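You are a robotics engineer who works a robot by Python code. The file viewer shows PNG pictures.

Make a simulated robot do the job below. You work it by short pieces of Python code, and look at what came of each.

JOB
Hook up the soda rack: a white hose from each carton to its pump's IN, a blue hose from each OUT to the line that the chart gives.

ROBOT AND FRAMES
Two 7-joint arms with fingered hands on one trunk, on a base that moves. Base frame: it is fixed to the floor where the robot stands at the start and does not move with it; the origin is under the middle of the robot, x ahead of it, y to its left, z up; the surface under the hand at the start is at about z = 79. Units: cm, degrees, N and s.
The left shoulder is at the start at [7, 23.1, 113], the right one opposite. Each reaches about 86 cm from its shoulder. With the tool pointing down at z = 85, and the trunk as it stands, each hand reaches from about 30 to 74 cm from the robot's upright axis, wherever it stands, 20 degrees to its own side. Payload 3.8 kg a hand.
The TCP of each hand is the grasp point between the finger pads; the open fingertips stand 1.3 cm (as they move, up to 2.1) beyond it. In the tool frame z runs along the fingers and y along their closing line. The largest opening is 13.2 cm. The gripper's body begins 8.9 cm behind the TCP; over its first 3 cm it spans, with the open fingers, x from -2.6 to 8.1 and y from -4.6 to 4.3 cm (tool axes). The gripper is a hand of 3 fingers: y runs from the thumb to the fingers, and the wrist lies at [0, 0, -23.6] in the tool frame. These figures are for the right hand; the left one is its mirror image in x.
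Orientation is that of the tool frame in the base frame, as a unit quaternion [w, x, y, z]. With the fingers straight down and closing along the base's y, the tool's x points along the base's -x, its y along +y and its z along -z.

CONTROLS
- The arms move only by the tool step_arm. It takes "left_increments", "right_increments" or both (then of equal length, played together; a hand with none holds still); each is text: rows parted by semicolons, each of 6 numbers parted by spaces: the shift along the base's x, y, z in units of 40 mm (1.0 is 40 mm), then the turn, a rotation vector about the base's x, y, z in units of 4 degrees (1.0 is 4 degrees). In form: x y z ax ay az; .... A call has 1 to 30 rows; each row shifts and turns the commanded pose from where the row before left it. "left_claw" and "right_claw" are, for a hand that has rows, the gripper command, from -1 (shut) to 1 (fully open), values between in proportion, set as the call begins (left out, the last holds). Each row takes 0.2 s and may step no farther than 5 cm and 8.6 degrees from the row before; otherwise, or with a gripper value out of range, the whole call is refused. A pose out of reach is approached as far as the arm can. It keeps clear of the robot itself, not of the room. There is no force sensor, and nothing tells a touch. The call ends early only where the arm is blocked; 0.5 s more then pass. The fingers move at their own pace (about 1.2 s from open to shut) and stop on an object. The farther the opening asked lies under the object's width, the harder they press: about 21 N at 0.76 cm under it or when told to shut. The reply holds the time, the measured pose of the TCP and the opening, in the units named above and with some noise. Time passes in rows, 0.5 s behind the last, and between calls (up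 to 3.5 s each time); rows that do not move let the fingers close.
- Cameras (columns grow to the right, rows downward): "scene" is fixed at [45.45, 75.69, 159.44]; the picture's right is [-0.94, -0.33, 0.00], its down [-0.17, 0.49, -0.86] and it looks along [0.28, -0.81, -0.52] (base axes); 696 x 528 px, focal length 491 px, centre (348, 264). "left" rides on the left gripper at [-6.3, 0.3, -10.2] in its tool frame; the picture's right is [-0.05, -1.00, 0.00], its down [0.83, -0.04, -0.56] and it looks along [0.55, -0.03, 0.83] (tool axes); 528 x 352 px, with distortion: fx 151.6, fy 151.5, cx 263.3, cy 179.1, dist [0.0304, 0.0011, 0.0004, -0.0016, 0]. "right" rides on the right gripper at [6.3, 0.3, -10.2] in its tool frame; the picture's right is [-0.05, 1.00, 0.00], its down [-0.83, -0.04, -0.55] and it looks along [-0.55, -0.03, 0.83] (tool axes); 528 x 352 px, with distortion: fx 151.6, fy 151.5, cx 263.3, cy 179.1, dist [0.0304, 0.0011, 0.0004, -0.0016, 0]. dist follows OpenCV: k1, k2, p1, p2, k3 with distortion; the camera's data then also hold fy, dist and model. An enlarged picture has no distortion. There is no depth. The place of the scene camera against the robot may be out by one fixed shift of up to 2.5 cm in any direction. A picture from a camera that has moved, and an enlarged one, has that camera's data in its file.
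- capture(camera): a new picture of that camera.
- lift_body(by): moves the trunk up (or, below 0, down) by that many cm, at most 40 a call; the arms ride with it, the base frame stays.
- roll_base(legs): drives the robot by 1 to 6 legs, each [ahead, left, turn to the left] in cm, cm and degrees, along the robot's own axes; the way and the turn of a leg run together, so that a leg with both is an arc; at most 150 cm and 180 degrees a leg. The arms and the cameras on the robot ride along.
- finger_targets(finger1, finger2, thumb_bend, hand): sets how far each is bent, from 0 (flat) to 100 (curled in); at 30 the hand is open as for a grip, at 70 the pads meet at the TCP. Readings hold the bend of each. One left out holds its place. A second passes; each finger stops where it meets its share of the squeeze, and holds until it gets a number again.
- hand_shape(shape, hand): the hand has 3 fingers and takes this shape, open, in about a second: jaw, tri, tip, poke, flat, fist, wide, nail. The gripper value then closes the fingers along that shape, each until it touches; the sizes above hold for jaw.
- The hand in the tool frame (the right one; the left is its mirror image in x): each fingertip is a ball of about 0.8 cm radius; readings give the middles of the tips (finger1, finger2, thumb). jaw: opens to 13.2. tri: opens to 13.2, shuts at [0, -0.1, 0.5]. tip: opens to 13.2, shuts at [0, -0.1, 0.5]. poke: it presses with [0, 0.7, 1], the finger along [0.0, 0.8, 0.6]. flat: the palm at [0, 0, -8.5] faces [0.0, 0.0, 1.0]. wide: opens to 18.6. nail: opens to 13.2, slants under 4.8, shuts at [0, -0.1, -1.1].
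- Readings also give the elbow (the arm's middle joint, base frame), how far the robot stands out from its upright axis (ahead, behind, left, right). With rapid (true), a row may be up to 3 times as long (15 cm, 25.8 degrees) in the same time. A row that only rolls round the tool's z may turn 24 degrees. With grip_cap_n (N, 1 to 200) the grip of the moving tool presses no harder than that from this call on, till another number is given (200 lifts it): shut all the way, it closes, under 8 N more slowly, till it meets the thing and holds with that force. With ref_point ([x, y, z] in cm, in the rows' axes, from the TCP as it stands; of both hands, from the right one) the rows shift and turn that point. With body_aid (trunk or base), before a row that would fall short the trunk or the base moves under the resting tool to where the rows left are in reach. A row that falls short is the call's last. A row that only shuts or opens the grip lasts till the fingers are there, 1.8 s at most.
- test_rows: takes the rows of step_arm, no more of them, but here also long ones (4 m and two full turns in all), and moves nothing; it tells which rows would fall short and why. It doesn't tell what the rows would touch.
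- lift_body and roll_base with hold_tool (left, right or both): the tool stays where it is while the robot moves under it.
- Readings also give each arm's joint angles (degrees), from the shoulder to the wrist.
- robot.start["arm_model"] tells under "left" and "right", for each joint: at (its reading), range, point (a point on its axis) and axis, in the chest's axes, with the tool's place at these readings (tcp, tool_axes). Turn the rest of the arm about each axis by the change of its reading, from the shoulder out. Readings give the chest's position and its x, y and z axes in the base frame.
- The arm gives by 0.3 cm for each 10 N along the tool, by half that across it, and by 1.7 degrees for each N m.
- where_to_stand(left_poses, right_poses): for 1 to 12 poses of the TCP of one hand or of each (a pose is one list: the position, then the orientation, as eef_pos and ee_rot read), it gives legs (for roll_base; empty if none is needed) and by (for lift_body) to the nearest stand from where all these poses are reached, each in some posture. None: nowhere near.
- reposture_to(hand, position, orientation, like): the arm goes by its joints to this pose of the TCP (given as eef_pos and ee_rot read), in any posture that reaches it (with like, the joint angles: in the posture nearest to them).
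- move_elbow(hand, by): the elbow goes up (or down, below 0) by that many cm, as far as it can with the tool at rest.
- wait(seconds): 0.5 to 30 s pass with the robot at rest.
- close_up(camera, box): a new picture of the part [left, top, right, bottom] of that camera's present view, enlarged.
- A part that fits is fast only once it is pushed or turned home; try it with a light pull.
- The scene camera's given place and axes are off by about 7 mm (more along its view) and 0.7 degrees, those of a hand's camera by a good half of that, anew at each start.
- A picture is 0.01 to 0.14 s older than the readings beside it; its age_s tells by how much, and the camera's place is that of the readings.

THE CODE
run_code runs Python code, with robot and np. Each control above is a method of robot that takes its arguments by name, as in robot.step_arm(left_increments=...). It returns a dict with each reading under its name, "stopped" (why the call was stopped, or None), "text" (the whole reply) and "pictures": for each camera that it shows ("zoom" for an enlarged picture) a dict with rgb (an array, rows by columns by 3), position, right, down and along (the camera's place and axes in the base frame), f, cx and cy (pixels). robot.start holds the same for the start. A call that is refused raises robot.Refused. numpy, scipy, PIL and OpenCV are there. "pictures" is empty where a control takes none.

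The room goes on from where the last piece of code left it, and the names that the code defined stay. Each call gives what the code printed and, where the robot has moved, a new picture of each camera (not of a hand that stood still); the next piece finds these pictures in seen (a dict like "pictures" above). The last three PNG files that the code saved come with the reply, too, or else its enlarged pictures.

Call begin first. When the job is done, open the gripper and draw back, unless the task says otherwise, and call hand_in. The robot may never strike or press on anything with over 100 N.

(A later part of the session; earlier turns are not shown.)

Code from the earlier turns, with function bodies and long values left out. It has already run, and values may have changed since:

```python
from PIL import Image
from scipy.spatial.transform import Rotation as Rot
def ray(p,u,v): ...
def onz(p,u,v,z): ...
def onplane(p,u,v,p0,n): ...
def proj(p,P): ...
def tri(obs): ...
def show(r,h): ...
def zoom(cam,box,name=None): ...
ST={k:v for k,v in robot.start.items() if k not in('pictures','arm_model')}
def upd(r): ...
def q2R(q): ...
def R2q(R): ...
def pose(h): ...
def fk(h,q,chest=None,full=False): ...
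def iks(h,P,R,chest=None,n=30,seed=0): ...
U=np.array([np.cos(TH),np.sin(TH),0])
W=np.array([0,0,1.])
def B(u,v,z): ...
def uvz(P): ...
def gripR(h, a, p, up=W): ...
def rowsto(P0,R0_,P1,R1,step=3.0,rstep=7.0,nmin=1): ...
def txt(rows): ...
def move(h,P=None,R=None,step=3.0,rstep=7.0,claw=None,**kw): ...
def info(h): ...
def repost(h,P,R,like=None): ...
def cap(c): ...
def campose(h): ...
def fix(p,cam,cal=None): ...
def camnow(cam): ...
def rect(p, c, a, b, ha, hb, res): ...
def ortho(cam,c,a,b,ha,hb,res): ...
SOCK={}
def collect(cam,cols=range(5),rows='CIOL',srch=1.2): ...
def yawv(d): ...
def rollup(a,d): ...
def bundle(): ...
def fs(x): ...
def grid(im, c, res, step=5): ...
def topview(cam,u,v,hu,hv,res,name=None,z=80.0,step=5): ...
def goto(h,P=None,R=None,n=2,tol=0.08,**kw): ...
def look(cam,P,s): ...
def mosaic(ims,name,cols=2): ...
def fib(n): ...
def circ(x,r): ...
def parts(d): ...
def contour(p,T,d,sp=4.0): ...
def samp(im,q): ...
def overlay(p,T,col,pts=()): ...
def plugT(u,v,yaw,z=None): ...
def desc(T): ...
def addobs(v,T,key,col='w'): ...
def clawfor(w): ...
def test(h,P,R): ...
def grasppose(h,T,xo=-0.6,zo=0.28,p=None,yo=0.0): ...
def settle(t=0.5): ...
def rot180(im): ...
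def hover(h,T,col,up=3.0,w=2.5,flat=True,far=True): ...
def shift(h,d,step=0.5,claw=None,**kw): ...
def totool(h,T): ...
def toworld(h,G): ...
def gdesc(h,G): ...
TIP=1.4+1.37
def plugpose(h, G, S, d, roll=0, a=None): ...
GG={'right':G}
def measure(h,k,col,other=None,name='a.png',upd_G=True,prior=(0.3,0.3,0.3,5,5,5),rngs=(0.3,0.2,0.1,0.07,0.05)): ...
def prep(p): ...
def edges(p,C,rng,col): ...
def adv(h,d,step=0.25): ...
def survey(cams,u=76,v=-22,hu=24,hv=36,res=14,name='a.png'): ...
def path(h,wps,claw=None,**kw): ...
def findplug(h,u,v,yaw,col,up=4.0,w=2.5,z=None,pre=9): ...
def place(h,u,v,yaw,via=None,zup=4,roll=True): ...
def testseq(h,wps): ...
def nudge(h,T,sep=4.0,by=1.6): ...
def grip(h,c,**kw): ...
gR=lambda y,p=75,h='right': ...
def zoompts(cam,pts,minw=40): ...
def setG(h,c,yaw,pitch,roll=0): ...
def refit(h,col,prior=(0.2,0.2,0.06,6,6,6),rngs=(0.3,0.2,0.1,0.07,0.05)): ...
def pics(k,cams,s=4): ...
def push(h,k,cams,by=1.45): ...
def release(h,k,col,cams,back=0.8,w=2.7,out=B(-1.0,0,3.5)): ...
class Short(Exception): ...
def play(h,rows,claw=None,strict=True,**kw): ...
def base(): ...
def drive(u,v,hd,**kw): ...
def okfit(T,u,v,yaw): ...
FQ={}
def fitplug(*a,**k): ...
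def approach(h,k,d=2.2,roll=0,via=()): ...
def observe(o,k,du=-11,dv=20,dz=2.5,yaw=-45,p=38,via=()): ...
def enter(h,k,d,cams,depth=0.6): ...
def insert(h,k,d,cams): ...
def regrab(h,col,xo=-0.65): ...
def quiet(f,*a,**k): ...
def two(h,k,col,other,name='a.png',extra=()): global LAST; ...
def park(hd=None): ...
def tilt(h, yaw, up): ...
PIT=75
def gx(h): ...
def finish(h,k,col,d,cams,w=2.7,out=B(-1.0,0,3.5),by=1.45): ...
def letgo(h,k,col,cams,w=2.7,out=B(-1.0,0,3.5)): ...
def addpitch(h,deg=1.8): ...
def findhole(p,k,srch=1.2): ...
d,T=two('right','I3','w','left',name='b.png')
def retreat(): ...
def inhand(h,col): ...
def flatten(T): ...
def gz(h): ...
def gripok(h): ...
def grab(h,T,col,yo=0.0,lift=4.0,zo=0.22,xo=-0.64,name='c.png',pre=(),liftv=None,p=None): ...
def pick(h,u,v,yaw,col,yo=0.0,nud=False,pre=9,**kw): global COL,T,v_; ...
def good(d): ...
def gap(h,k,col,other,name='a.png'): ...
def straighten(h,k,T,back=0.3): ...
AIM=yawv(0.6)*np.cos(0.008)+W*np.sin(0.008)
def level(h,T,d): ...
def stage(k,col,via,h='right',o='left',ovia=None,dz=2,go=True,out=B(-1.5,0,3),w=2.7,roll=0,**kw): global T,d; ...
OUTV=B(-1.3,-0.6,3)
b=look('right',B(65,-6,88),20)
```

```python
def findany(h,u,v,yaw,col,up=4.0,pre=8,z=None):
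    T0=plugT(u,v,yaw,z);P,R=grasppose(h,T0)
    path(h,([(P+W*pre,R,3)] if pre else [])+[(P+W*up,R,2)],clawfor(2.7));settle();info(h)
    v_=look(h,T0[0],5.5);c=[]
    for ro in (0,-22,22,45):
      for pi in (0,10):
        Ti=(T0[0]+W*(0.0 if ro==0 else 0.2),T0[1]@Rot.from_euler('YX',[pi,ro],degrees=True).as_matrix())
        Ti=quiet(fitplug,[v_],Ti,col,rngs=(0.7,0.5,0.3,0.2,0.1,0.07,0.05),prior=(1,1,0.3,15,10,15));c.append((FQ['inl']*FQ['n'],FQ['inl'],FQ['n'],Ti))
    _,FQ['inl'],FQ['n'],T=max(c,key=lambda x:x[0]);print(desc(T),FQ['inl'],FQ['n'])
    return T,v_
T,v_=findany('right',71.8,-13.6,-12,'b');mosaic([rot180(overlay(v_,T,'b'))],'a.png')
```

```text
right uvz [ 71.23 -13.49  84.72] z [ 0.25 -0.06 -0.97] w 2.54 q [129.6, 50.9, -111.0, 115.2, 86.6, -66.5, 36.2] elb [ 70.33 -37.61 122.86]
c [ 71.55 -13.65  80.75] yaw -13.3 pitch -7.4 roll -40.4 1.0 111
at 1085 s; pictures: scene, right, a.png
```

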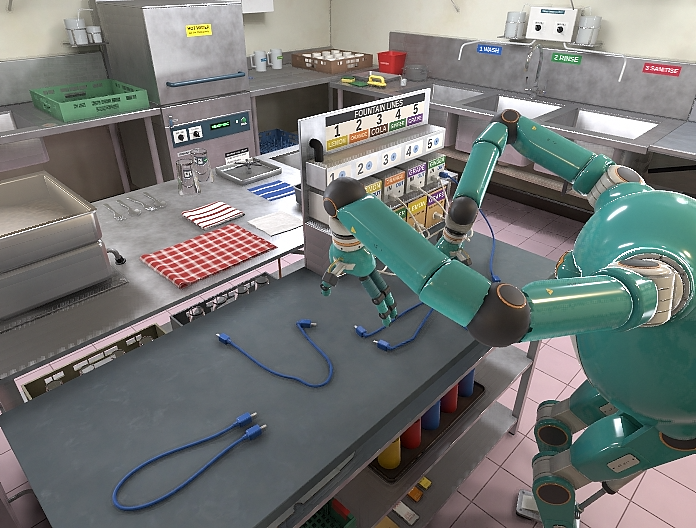

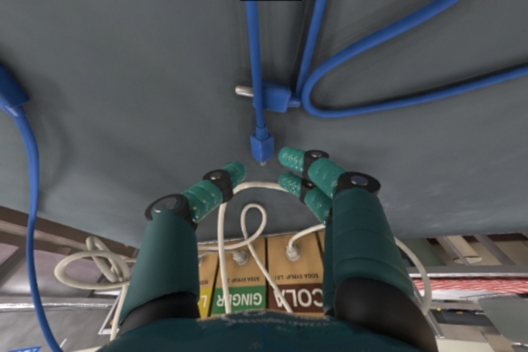

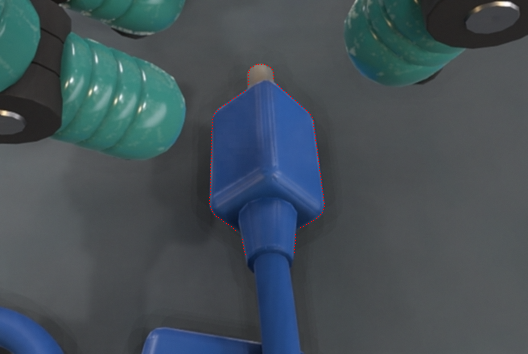

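```python
Tg=(T[0],T[1]@Rot.from_euler('X',40.4+28,degrees=True).as_matrix());print(desc(Tg))
P,R=grasppose('right',Tg,zo=0.3,xo=-0.62)
print('thumb z',(P+R@np.array([0,-2.15,0.43]))[2],'fingers',(P+R@np.array([1.2,2.15,0.5]))[2],(P+R@np.array([-1.2,2.15,0.5]))[2])
path('right',[(P+Tg[1][:,2]*3.0,R,1.0),(P,R,0.5)],claw=clawfor(2.8));settle()
a=rot180(look('right',T[0],5)['rgb'])
grip('right',-1);settle();path('right',[(pose('right')[0]+B(1,0,6),None,0.8),(B(72,-18,95),gR(-5),1.2)]);settle(1.0)
mosaic([a,inhand('right','b')],'a.png')
```

```text
c [ 71.55 -13.65  80.75] yaw -13.3 pitch -7.4 roll 28.0
thumb z 80.12858281263019 fingers 81.94613490220468 82.19060429707169
w 1.27 [[1.22, 1.3, 0.42], [-1.24, 1.36, 0.48], [0.05, -1.33, 0.4]]
w 1.19 grip c [0.86 0.08 0.04] yaw -7.6 pitch 4.7 roll 3.1 1.0
at 1095 s; pictures: scene, right, a.png
```

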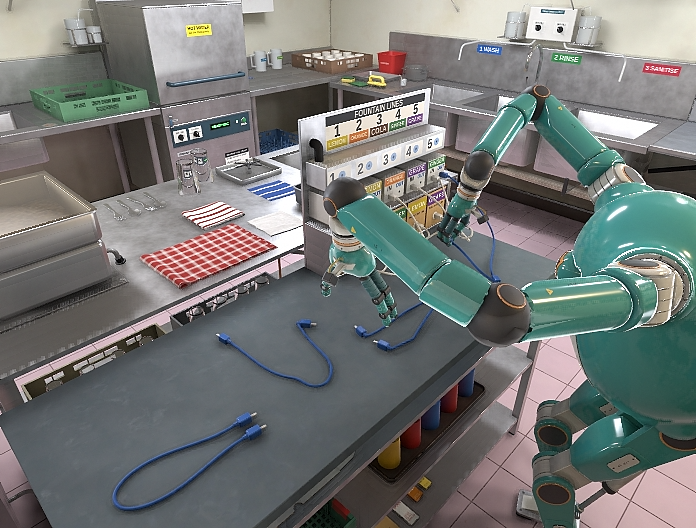

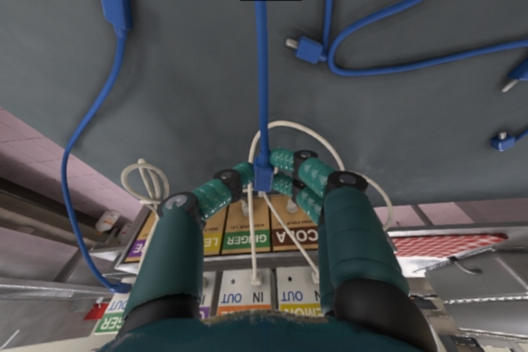

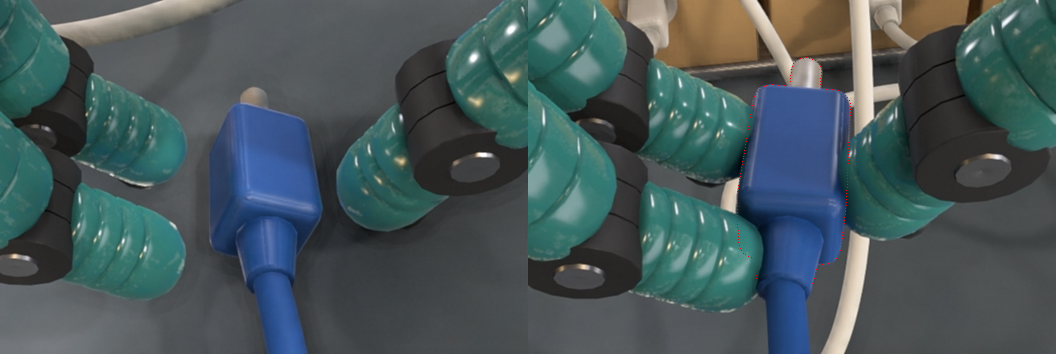

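```python
addpitch('right',1.5)
stage('O3','b',[(B(74,-26,104),gR(0),1.5),(B(85,-38,103),gR(6),1.5)],roll=14,dz=6,yaw=-55,w=2.3,out=OUTV)
```

```text
right uvz [ 92.75 -39.01  98.91] z [ 0.15  0.27 -0.95] w 1.18 q [133.3, 94.0, -111.6, 82.3, 118.4, -70.3, -63.9] elb [ 63.17 -59.93 122.39]
left uvz [ 86.99 -18.94 104.55] z [ 0.45 -0.65 -0.61] w 13.1 q [110.8, 20.9, -53.5, 61.8, 93.6, -57.0, -109.3] elb [ 51.74  11.89 110.99]
right hole [-0.   -0.17  0.02]; left hole [0.   0.06 0.16]; mono [ 2.11 -0.21 -0.08] 0.84 49
   0 0.87 117 [ 2.03 -0.23 -0.02]
   -0.2 0.72 65 [ 2.2  -0.19 -0.14]
   0.2 0.89 116 [ 2.03 -0.23 -0.02]
   -0.4 0.85 52 [ 2.5  -0.1  -0.38]
grip c [ 0.61  0.   -0.07] yaw -7.7 pitch 5.8 roll 3.0 | world c [ 93.47 -38.89  98.51] yaw 0.5 pitch -0.3 roll 16.6
hole-tip [ 2.03 -0.23 -0.02]
asked [ 2.63 -0.23 -0.02] got [ 2.41 -0.24  0.03]
push 1.45 got [ 1.08  0.1  -0.06]
pull got -0.20
w 2.44 [[1.24, 2.02, 0.42], [-1.18, 1.92, 0.57], [0.05, -2.04, 0.4]]
right gap [-0.23 -0.05  0.01] 1.0 101
left gap [-0.36  0.43  0.19] 0.97 105
DONE O3 True
at 1117 s; pictures: scene, right, left, b.png, a.png
```

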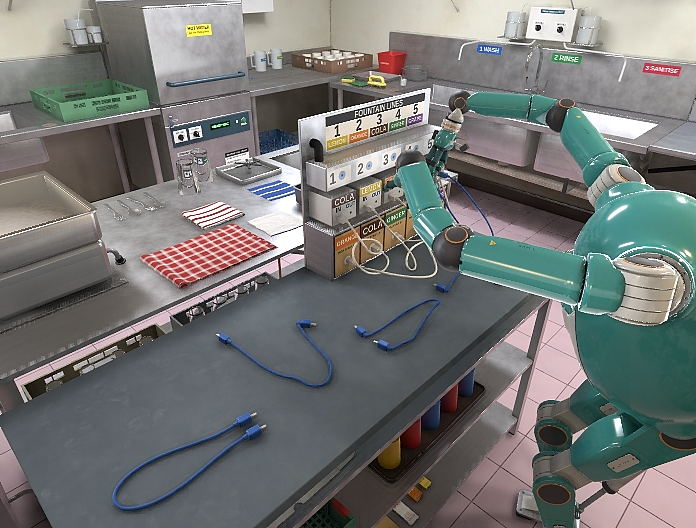

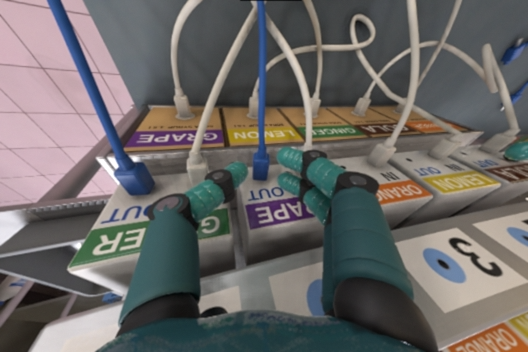

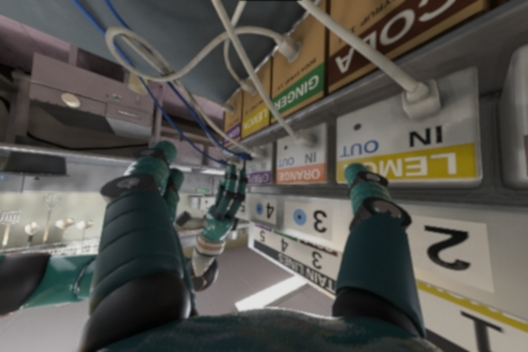

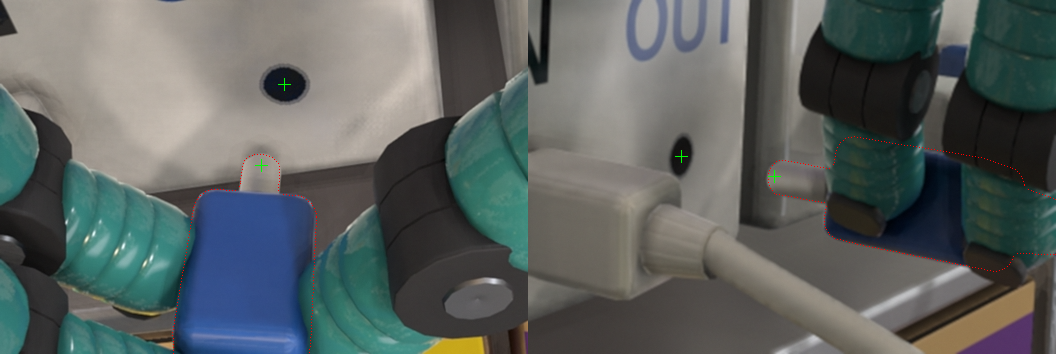

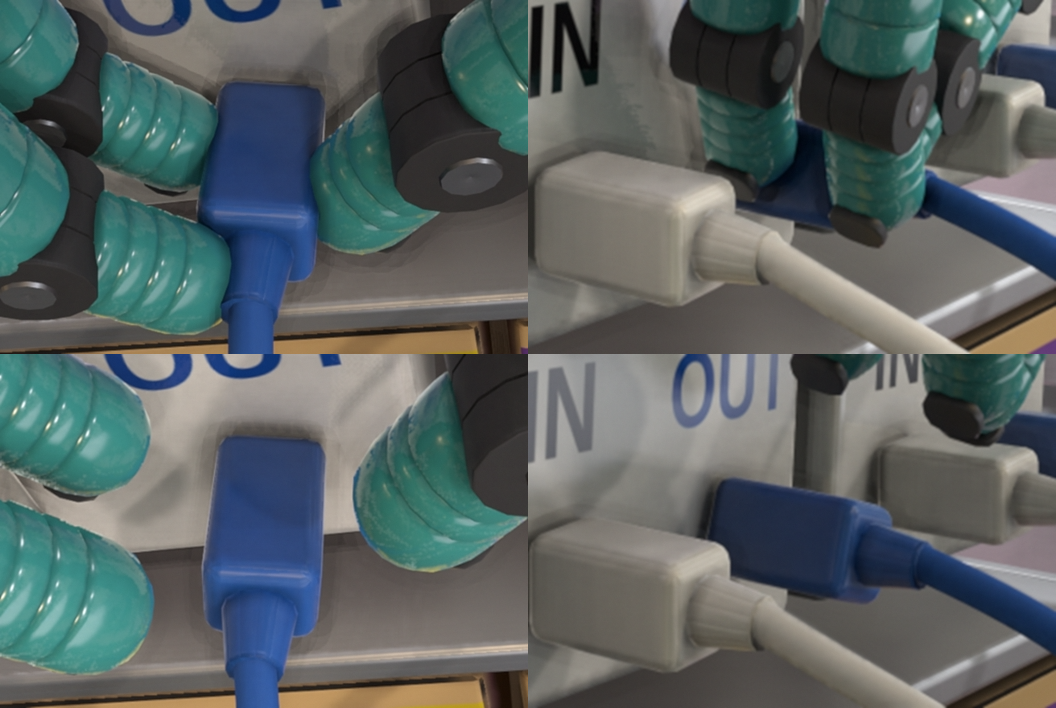

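```python
shift('left',B(-2,2,6),2.0);retreat()
move('right',B(64,-18,102),gR(0,92),claw=1);settle()
topview('right',68,-20,15,22,20,'a.png',z=80.1);
```

```text
at 1127 s; pictures: scene, right, left, a.png
```

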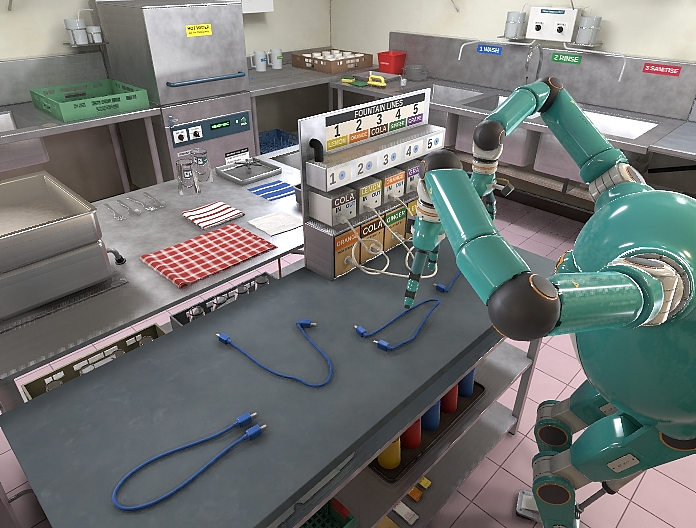

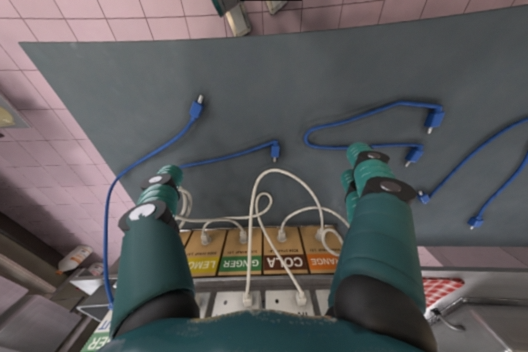

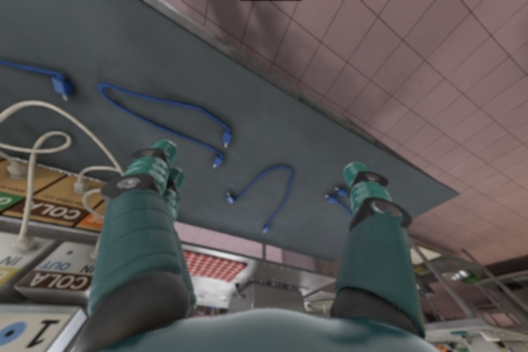

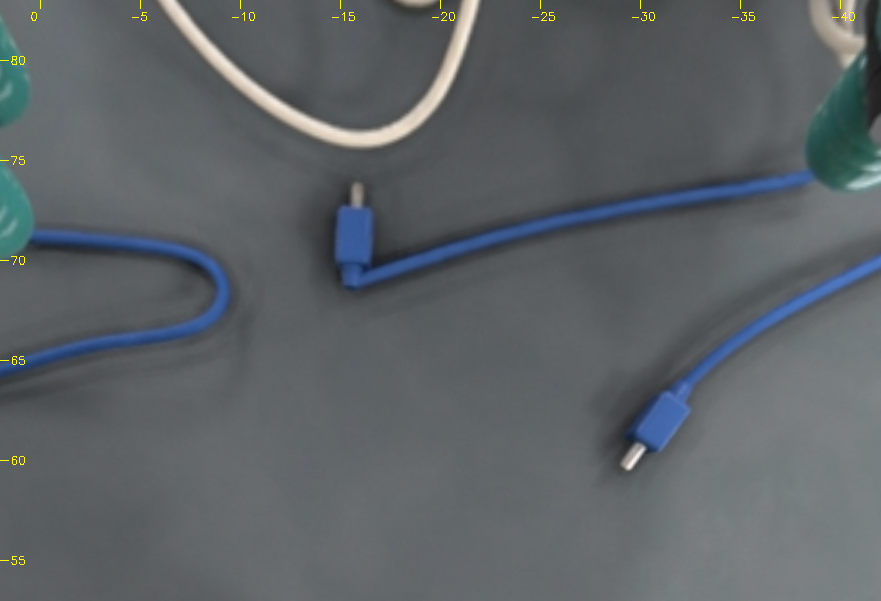

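```python
ok=pick('right',71.1,-15.7,-3,'b',pre=8,xo=-0.58)
if ok and gripok('right'):
    addpitch('right',2.0)
    stage('L4','b',[(B(69,-20,98),gR(0),2),(B(74,-36,112),gR(0),2),(B(86,-48,113),gR(6),1.5)],dz=3,yaw=-50)
```

```text
right uvz [ 70.48 -15.79  84.71] z [ 0.25 -0.01 -0.97] w 2.41 q [132.5, 54.1, -116.8, 121.1, 83.5, -60.5, 30.2] elb [ 69.63 -39.32 124.88]
fit n [113] med err 0.004 inl 0.97 dx [-0.    0.02 -0.03  0.05  0.6  -0.55]
c [ 71.1  -15.68  79.92] yaw -3.6 pitch -0.6 roll 0.0
at grasp err [ 0.15 -0.38  0.36] 0.88 72
w 1.23 [[1.21, 1.39, 0.56], [-1.15, 1.44, 0.5], [0.04, -1.42, 0.38]]
w 1.22 grip c [ 0.62 -0.03 -0.06] yaw -3.4 pitch 12.4 roll -1.6 0.93
right hand would fall short: row 5 (row 5: the arm is stretched; short by 2.1 cm and 0.0 degrees; no clear posture reaches the last pose from here; it does with the base 10.0 cm ahead and 0.0 to the left; it does with the tool turned by [12.0, -28.0, 0.0] degrees about the base axes; with body_aid the robot looks for a place from which the rows are in reach)
Traceback (most recent call last):
  File "code128", line 4, in <module>
    stage('L4','b',[(B(69,-20,98),gR(0),2),(B(74,-36,112),gR(0),2),(B(86,-48,113),gR(6),1.5)],dz=3,yaw=-50)
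    ~~~~~^^^^^^^^^^^^^^^^^^^^^^^^^^^^^^^^^^^^^^^^^^^^^^^^^^^^^^^^^^^^^^^^^^^^^^^^^^^^^^^^^^^^^^^^^^^^^^^^^^
  File "code108", line 9, in stage
    approach(h,k,via=via,roll=roll)
    ~~~~~~~~^^^^^^^^^^^^^^^^^^^^^^^
  File "code49", line 4, in approach
    if 'every row' not in t: print(t);raise Short()
                                      ^^^^^^^^^^^^^
Short
at 1137 s; pictures: scene, right, c.png
```

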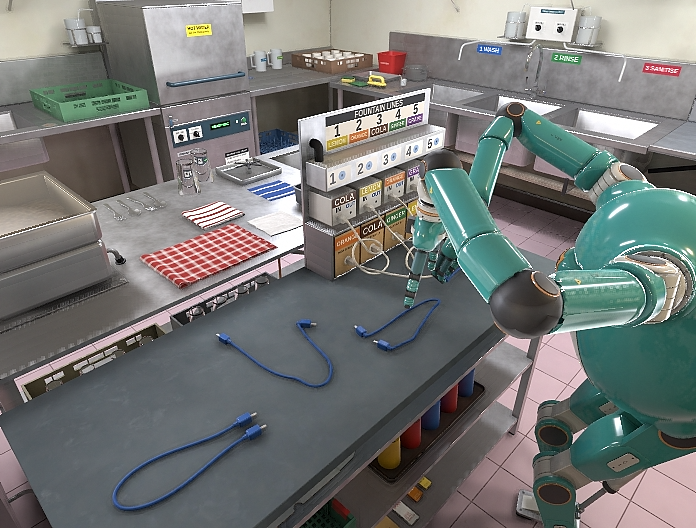

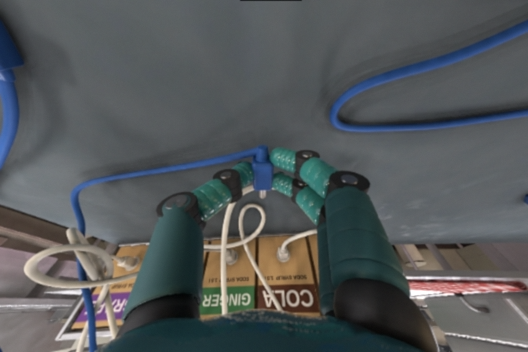

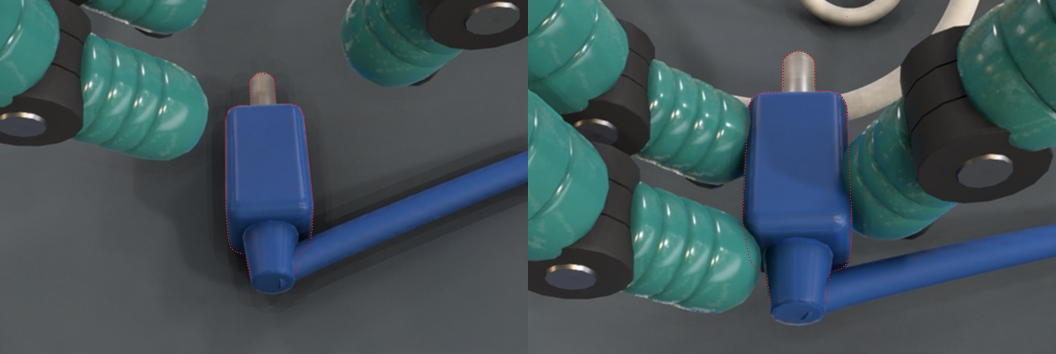

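```python
import inspect
print(base())
p=robot.capture(camera='scene'); p=robot.capture(camera='right')
print(p['text'])
```

```text
(np.float64(23.430876064794585), np.float64(-22.539455335838), 23.9)
taken
at 1137 s; pictures: none, as the robot has not moved
```

```python
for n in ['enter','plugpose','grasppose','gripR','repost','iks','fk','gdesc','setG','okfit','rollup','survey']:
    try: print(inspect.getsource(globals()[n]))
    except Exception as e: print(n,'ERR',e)
info('right');info('left');print(PIT,uvz(AIM),uvz(OUTV),TIP)
im,_=topview('scene',78,10,30,70,0.1,'a.png')
Image.fromarray(camnow('scene')['rgb']).save('b.png')
Image.fromarray(rot180(camnow('right')['rgb'])).save('c.png') if isinstance(rot180(camnow('right')['rgb']),np.ndarray) else None
print(ST['chest'] if 'chest' in ST else ST.keys())
```

```text
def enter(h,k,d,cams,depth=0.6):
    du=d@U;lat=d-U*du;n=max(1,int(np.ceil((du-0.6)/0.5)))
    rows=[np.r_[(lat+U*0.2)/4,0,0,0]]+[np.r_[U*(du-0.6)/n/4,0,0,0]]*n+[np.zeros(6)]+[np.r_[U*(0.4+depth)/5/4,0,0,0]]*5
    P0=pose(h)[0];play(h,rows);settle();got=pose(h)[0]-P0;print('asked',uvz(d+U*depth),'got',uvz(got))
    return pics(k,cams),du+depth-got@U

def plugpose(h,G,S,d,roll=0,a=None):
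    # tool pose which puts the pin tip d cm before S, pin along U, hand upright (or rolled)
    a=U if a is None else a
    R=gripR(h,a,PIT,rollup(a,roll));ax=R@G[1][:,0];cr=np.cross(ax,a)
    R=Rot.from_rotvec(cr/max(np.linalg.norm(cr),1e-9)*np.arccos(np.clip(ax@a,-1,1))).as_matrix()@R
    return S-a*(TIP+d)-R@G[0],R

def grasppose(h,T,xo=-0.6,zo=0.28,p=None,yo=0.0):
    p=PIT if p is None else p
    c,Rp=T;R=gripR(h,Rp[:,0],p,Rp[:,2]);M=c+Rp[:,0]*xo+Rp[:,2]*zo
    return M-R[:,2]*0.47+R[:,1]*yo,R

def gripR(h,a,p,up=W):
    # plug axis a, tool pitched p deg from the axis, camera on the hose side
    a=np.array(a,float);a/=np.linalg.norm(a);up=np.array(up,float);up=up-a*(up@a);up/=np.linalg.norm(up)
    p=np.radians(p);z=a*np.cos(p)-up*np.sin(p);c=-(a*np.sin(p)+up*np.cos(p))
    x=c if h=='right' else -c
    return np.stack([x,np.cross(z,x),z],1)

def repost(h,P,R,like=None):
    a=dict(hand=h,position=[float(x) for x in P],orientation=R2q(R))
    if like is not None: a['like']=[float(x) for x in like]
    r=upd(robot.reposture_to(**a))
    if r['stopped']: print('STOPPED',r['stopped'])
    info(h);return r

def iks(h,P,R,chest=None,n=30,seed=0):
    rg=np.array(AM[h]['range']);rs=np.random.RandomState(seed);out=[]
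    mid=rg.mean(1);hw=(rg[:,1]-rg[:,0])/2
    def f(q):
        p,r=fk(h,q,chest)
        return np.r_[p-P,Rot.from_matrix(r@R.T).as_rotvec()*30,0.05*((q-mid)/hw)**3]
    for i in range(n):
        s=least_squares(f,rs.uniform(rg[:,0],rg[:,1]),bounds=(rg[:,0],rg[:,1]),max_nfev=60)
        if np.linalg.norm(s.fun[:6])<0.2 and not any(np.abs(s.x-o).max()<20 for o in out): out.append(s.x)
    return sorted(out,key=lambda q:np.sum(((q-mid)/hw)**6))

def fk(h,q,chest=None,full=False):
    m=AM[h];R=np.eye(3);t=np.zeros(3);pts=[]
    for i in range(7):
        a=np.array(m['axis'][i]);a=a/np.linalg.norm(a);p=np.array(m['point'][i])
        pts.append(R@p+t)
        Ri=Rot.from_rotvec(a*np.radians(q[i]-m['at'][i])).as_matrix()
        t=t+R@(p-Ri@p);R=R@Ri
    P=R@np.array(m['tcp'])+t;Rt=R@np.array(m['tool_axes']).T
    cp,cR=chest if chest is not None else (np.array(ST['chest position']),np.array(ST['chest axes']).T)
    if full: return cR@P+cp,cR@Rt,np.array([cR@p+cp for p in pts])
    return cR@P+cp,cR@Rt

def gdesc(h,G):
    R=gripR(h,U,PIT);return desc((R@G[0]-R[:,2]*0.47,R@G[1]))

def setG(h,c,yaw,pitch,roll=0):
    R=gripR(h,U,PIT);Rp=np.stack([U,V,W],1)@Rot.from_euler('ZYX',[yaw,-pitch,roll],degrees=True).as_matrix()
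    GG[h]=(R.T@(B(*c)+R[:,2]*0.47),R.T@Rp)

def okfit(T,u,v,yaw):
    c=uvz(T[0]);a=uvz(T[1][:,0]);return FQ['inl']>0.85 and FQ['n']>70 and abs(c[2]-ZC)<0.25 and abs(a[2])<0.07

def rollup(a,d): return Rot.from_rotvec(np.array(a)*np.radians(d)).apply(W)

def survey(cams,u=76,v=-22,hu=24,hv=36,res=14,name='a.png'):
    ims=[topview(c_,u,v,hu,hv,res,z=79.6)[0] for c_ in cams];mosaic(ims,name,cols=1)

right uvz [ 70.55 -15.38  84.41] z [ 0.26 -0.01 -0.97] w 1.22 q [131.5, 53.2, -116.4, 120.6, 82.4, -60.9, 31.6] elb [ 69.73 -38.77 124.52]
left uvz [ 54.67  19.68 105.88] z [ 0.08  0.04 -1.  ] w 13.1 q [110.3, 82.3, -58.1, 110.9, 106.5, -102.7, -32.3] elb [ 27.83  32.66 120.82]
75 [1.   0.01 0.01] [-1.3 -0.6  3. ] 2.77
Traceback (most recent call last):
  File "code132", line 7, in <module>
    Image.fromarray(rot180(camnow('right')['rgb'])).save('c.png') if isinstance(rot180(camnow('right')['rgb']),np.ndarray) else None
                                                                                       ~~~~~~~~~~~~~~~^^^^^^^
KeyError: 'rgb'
at 1137 s; pictures: b.png
```

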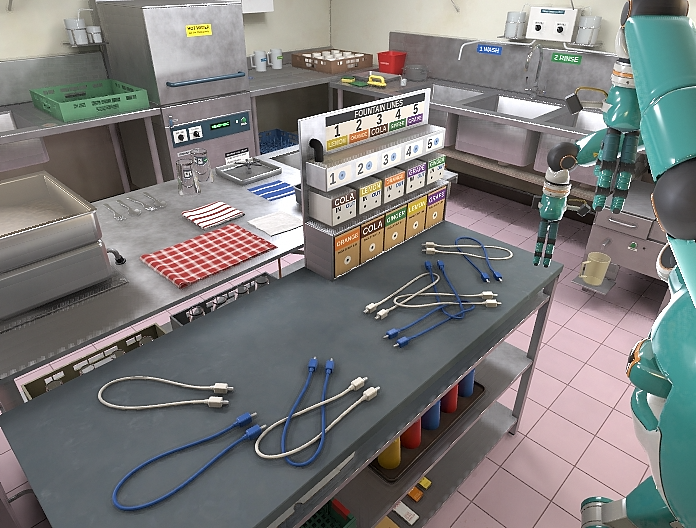

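```python
im,_=topview('scene',78,10,30,70,10,'a.png')
Image.fromarray(robot.capture(camera='scene')['pictures']['scene']['rgb']).save('b.png')
Image.fromarray(robot.capture(camera='right')['pictures']['right']['rgb'][::-1,::-1]).resize((1056,704),Image.LANCZOS).save('c.png')
print(ST['chest position'],uvz(ST['chest position']),ST['chest axes'])
```

```text
[14.59, -29.83, 111.3] [ 25.83 -20.87 111.3 ] [[0.9246, -0.0168, -0.3807], [0.0182, 0.9998, 0.0], [0.3806, -0.0069, 0.9247]]
at 1137 s; pictures: a.png, b.png, c.png
```

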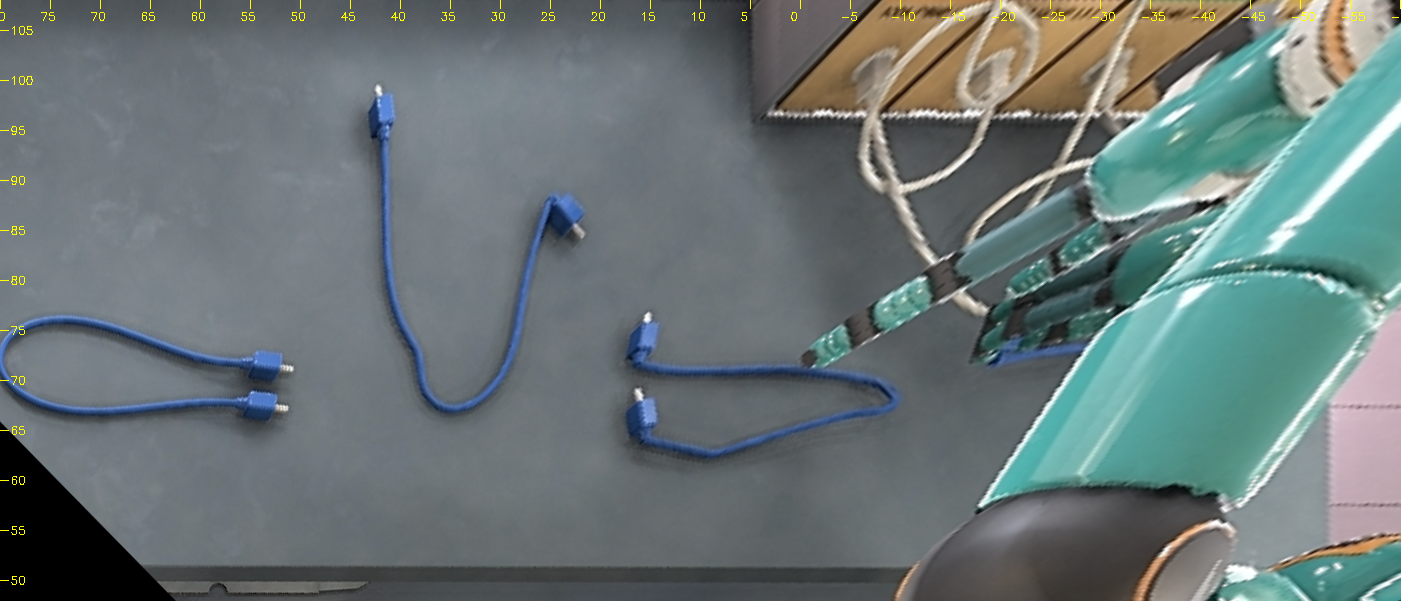

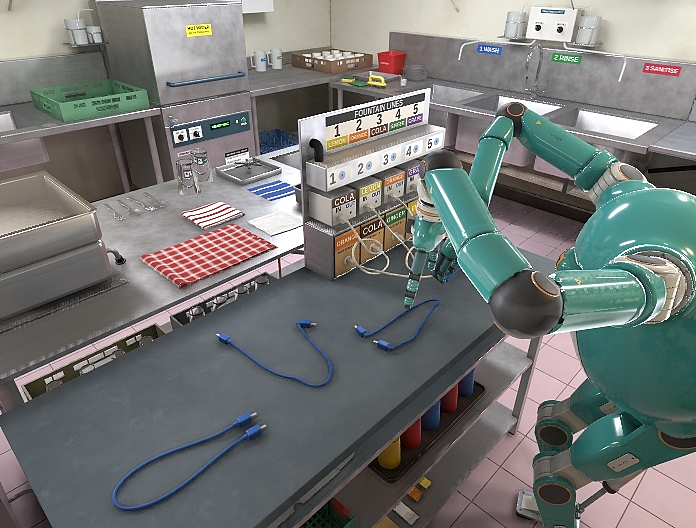

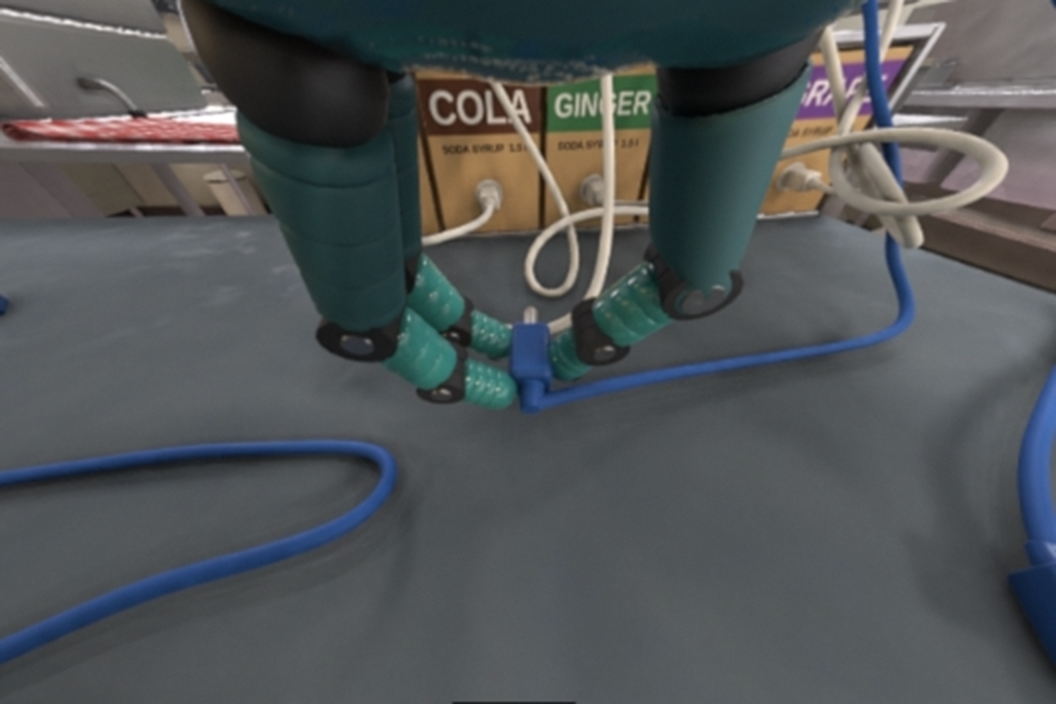

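```python
h='right'
G=GG[h];Tt=plugT(69.5,-16.5,80);R=Tt[1]@G[1].T;P=Tt[0]-R@G[0]
print(testseq(h,[(P+W*4,R),(P+W*0.25,R)]))
move(h,P+W*3,R,step=1.5);settle(1.0);info(h)
Image.fromarray(rot180(cap('right')['rgb'])).resize((1056,704),Image.LANCZOS).save('c.png')
```

```text
every row is in reach
right uvz [ 69.49 -17.08  83.64] z [-0.04  0.01 -1.  ] w 1.16 q [128.3, 61.2, -113.6, 114.9, 102.6, -57.8, -77.6] elb [ 70.26 -43.32 122.23]
at 1141 s; pictures: scene, right, c.png
```

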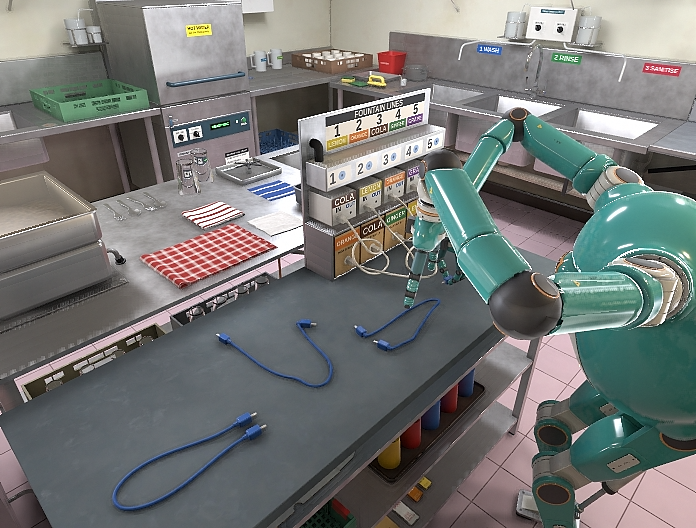

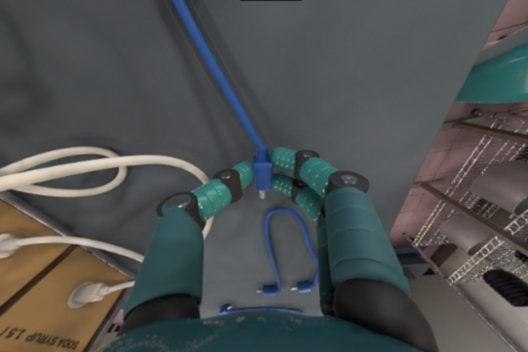

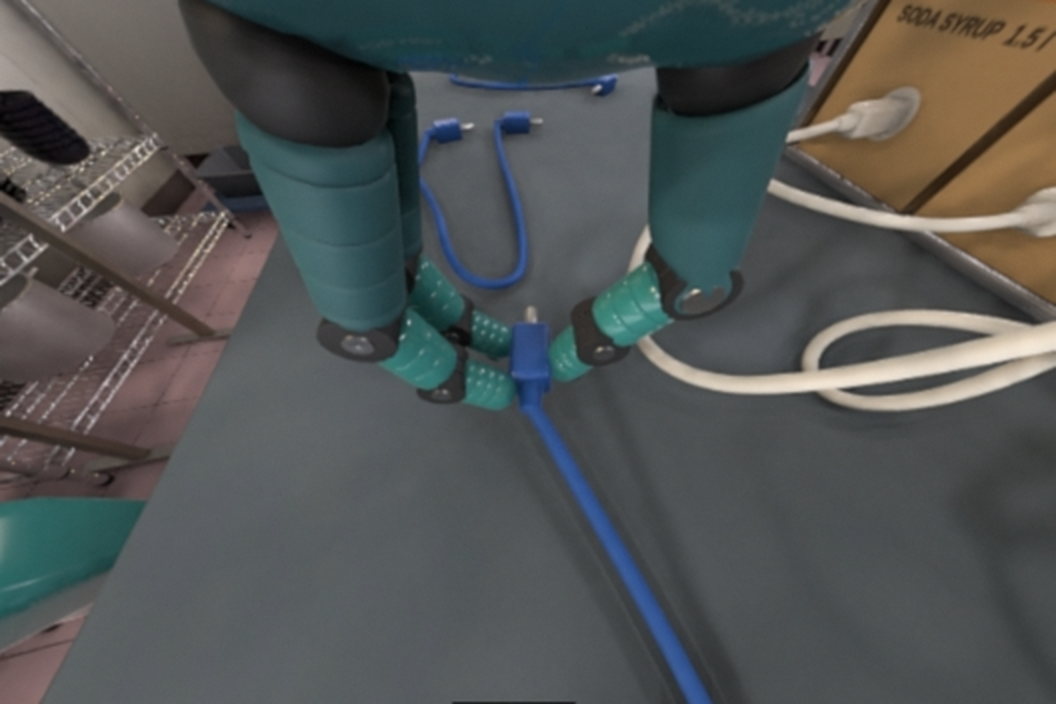

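```python
v=look(h,toworld(h,GG[h])[0],4.5)
Ti=fitplug([v],toworld(h,GG[h]),'b',rngs=(0.25,0.2,0.12,0.08,0.05),prior=(0.3,0.3,0.05,3,5,4));print(gdesc(h,totool(h,Ti)),desc(Ti))
mosaic([rot180(overlay(v,Ti,'b'))],'b.png')
GG[h]=totool(h,Ti)
regrab(h,'b')
```

```text
fit n [77] med err 0.005 inl 0.97 dx [-0.    0.03 -0.18 -0.36  1.57 -0.56]
c [ 0.66 -0.01 -0.23] yaw -3.9 pitch 12.9 roll -1.8 c [ 69.54 -16.5   82.78] yaw 79.1 pitch -1.7 roll -0.6
w 2.27 [[1.24, 1.94, 0.48], [-1.13, 1.99, 0.59], [-0.05, -2.15, 0.36]]
fit n [131] med err 0.004 inl 1.00 dx [-0.03 -0.19 -0.05  0.16  0.4   0.79]
c [ 69.72 -16.56  79.9 ] yaw 79.9 pitch -0.4 roll 0.2
at grasp err [-0.23 -0.15 -0.24] 1.0 109
w 1.22 [[1.22, 1.61, 0.35], [-1.17, 1.37, 0.6], [0.0, -1.3, 0.42]]
w 1.14 grip c [ 0.64 -0.09 -0.43] yaw -5.9 pitch 0.5 roll -2.0 0.97
at 1153 s; pictures: scene, right, b.png, a.png, c.png
```

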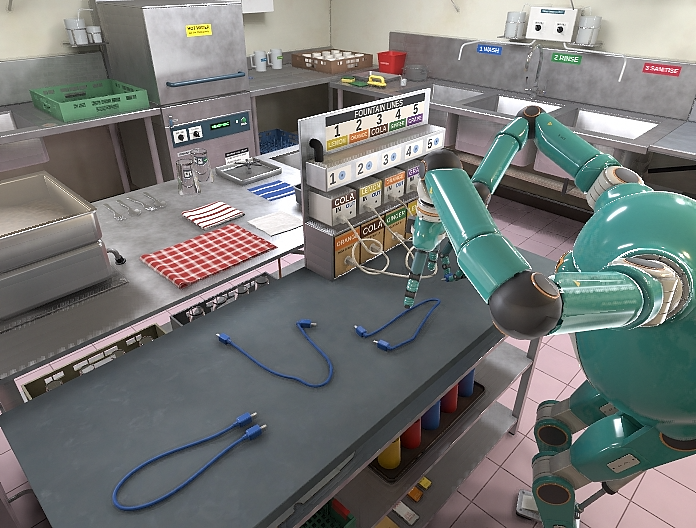

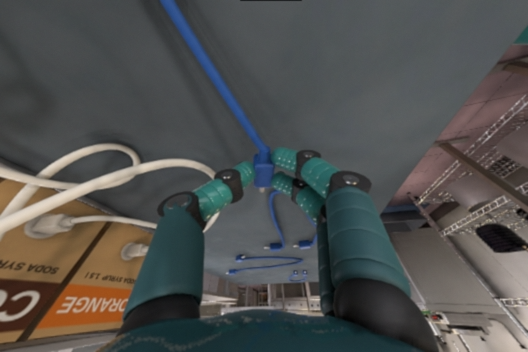

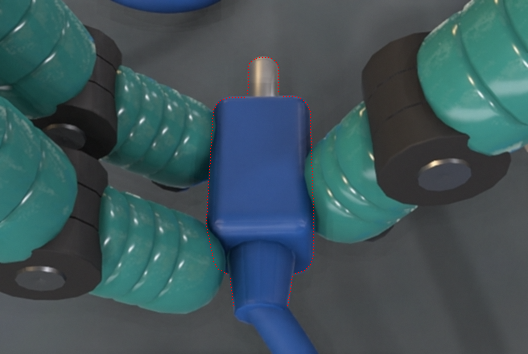

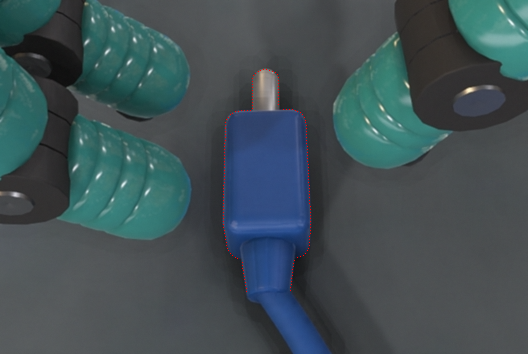

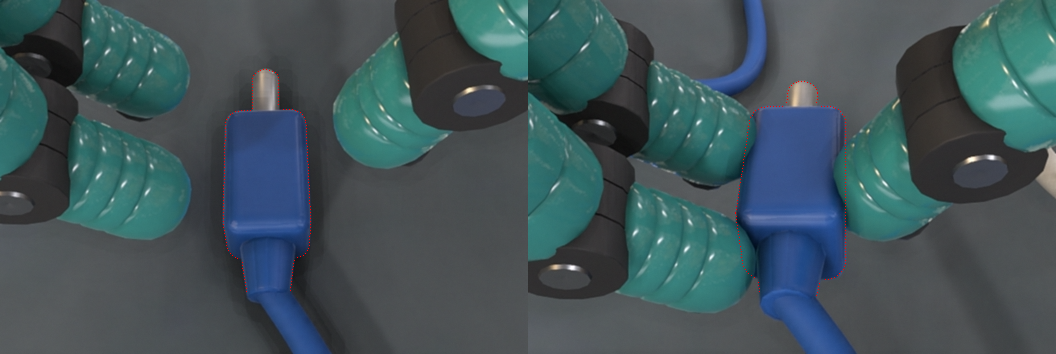

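```python
addpitch(h,1.5)
via=[(B(69,-20,98),gR(0),2),(B(74,-36,112),gR(0),2),(B(86,-48,113),gR(6),1.5)]
for k in ['L4','L3','L2']:
  for roll in (0,-12,12,-25,25):
    P,R=plugpose(h,GG[h],SOCK[k],2.2,roll)
    print(k,roll,testseq(h,[(a,b) for a,b,c in via]+[(P,R),(P+U*5.4,R)])[:220])
P,R=plugpose(h,GG[h],SOCK['L4'],2.2,0)
print(robot.where_to_stand(right_poses=[list(map(float,P))+R2q(R),list(map(float,P+U*5.4))+R2q(R)])['text'])
print(uvz(P))
```

```text
L4 0 every row is in reach
L4 -12 every row is in reach
L4 12 every row is in reach
L4 -25 every row is in reach
L4 25 every row is in reach
L3 0 every row is in reach
L3 -12 every row is in reach
L3 12 every row is in reach
L3 -25 every row is in reach
L3 25 every row is in reach
L2 0 every row is in reach
L2 -12 every row is in reach
L2 12 every row is in reach
L2 -25 right hand would fall short: row 5 (row 5: the arm is stretched; short by 0.8 cm and 0.0 degrees; no clear posture reaches the last pose from here; it does with the base 10.0 cm ahead and 0.0 to the left; it does with th
L2 25 every row is in reach
legs: [[-7.5, -15.0, 0.0], [0.0, 0.0, 30.0]]
by: 0.0
[ 94.09 -48.12 110.91]
at 1153 s; pictures: scene
```

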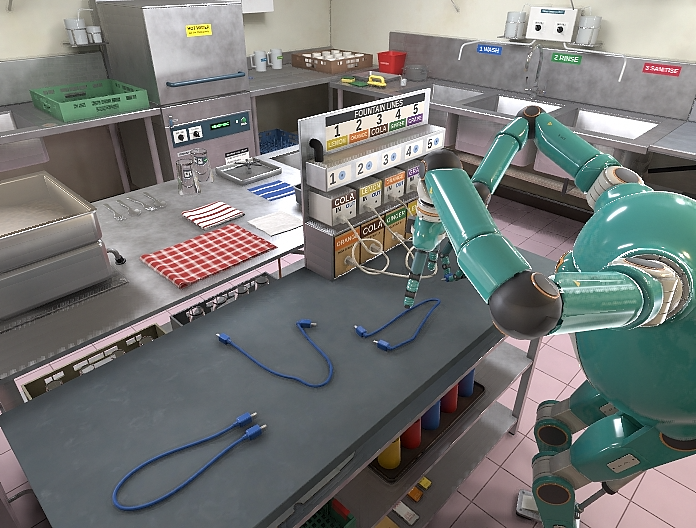

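```python
P,R=plugpose(h,GG[h],SOCK['L4'],2.2,0)
q=ST['right_joint angles'];_,_,pts=fk(h,q,full=True);print([uvz(p) for p in pts])
for ex in (3.0,5.4,7,8,9,10):
    Wp=P+U*ex-R[:,2]*23.6
    print(ex,np.linalg.norm(Wp-pts[1]).round(1),testseq(h,[(a,b) for a,b,c in via]+[(P,R),(P+U*ex,R)])[:120])
print(np.linalg.norm(pts[3]-pts[1])+np.linalg.norm(pts[5]-pts[3]))
```

```text
[array([ 34.89, -35.99, 109.64]), array([ 39.79, -40.3 , 111.86]), array([ 48.17, -43.82, 115.19]), array([ 69.13, -49.68, 121.88]), array([ 70.91, -41.  , 117.31]), array([ 68.52, -23.63, 107.2 ]), array([ 68.77, -22.22, 101.89])]
3.0 57.1 every row is in reach
5.4 59.3 every row is in reach
7 60.8 every row is in reach
8 61.7 every row is in reach
9 62.6 right hand would fall short: row 5 (row 5: the arm is stretched; short by 0.4 cm and 0.0 degrees; no clear posture reach
10 63.6 right hand would fall short: row 5 (row 5: the arm is stretched; short by 1.3 cm and 0.0 degrees; no clear posture reach
62.2905374285796
at 1153 s; pictures: scene
```

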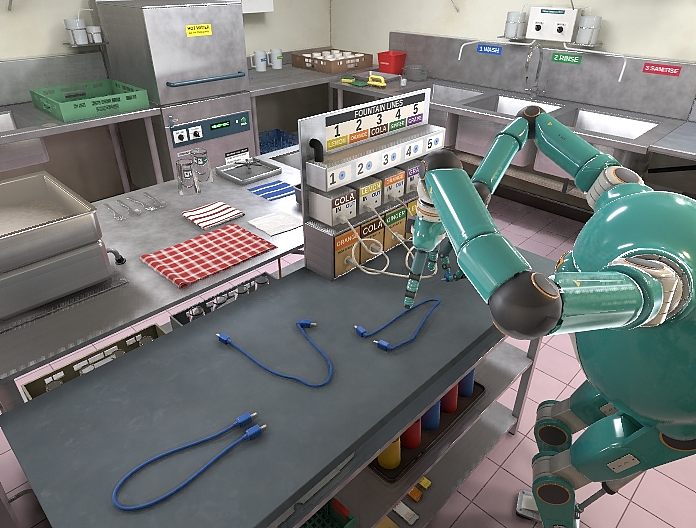

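```python
via=[(B(69,-20,94),gR(45),2),(B(69,-24,102),gR(10),2),(B(74,-36,112),gR(0),2),(B(86,-48,113),gR(6),1.5)]
stage('L4','b',via,dz=3,yaw=-50,go=False)
```

```text
right uvz [ 94.04 -48.03 110.99] z [ 0.22  0.03 -0.97] w 1.06 q [140.2, 93.4, -100.6, 69.5, 102.1, -94.8, -68.3] elb [ 62.7  -59.71 124.41]
left uvz [ 89.14 -27.94 113.09] z [ 0.5  -0.6  -0.62] w 13.1 q [127.5, 4.7, -49.9, 37.0, 91.4, -60.2, -106.0] elb [ 52.8    0.25 118.28]
right hole [-0.    0.01  0.26]; left hole [ 0.    0.25 -0.05]; mono [ 2.04 -0.21  0.18] 0.98 50
   0 0.78 78 [ 2.12 -0.2   0.03]
   -0.2 0.89 110 [ 2.36 -0.2  -0.07]
   0.2 0.95 66 [ 1.85 -0.22  0.35]
   -0.4 0.91 109 [ 2.36 -0.2  -0.07]
grip c [ 0.55  0.09 -0.19] yaw -7.1 pitch 2.0 roll 2.7 | world c [ 94.67 -47.87 110.33] yaw -1.3 pitch 0.0 roll 2.7
hole-tip [ 2.36 -0.2  -0.07]
right hole [ 0.   -0.06  0.03]; left hole [-0.    0.27 -0.05]; mono [ 2.26 -0.01  0.11] 0.96 45
   0 0.96 107 [ 2.38 -0.01  0.01]
   -0.2 0.95 108 [ 2.38 -0.01  0.01]
   0.2 0.94 65 [ 2.06 -0.01  0.24]
   -0.4 0.79 53 [ 2.58  0.   -0.14]
grip c [ 0.46  0.08 -0.29] yaw -7.8 pitch 1.0 roll 0.5 | world c [ 94.65 -48.16 110.04] yaw -0.6 pitch -0.5 roll 0.2
hole-tip [ 2.38 -0.01  0.01]
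NOT INSERTED
at 1169 s; pictures: scene, right, left, b.png
```

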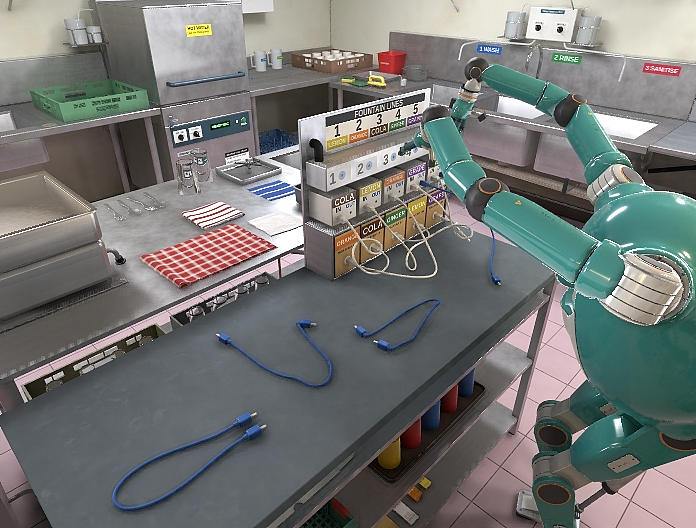

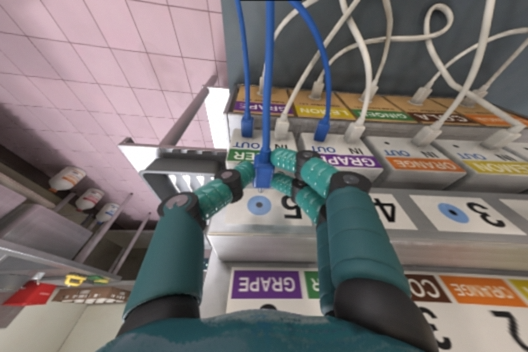

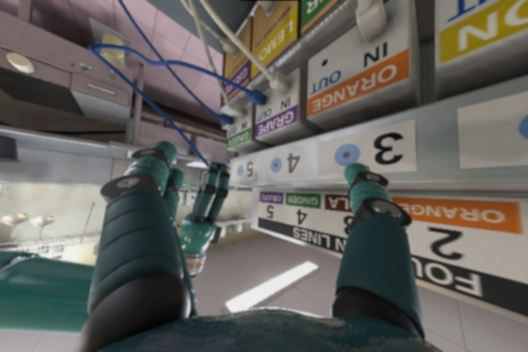

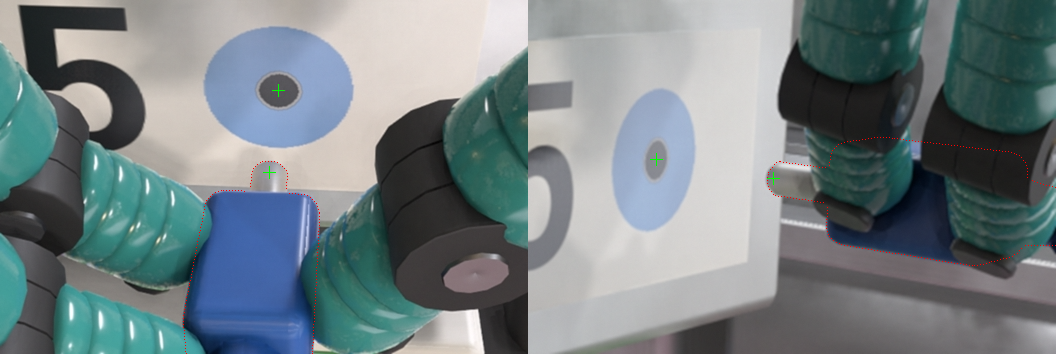

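```python
print('DONE',finish('right','L4','b',d,['right','left'],out=B(-1.5,0,3),w=2.7))
```

```text
asked [ 2.98 -0.01  0.01] got [ 2.72  0.09 -0.02]
push 1.45 got [ 1.09 -0.03  0.06]
pull got -0.15
w 2.65 [[1.17, 2.24, 0.48], [-1.17, 2.17, 0.54], [-0.01, -2.19, 0.39]]
right gap [-0.22  0.08  0.09] 0.91 101
left gap [-0.12  0.   -0.06] 0.85 95
DONE True
at 1179 s; pictures: scene, right, a.png
```

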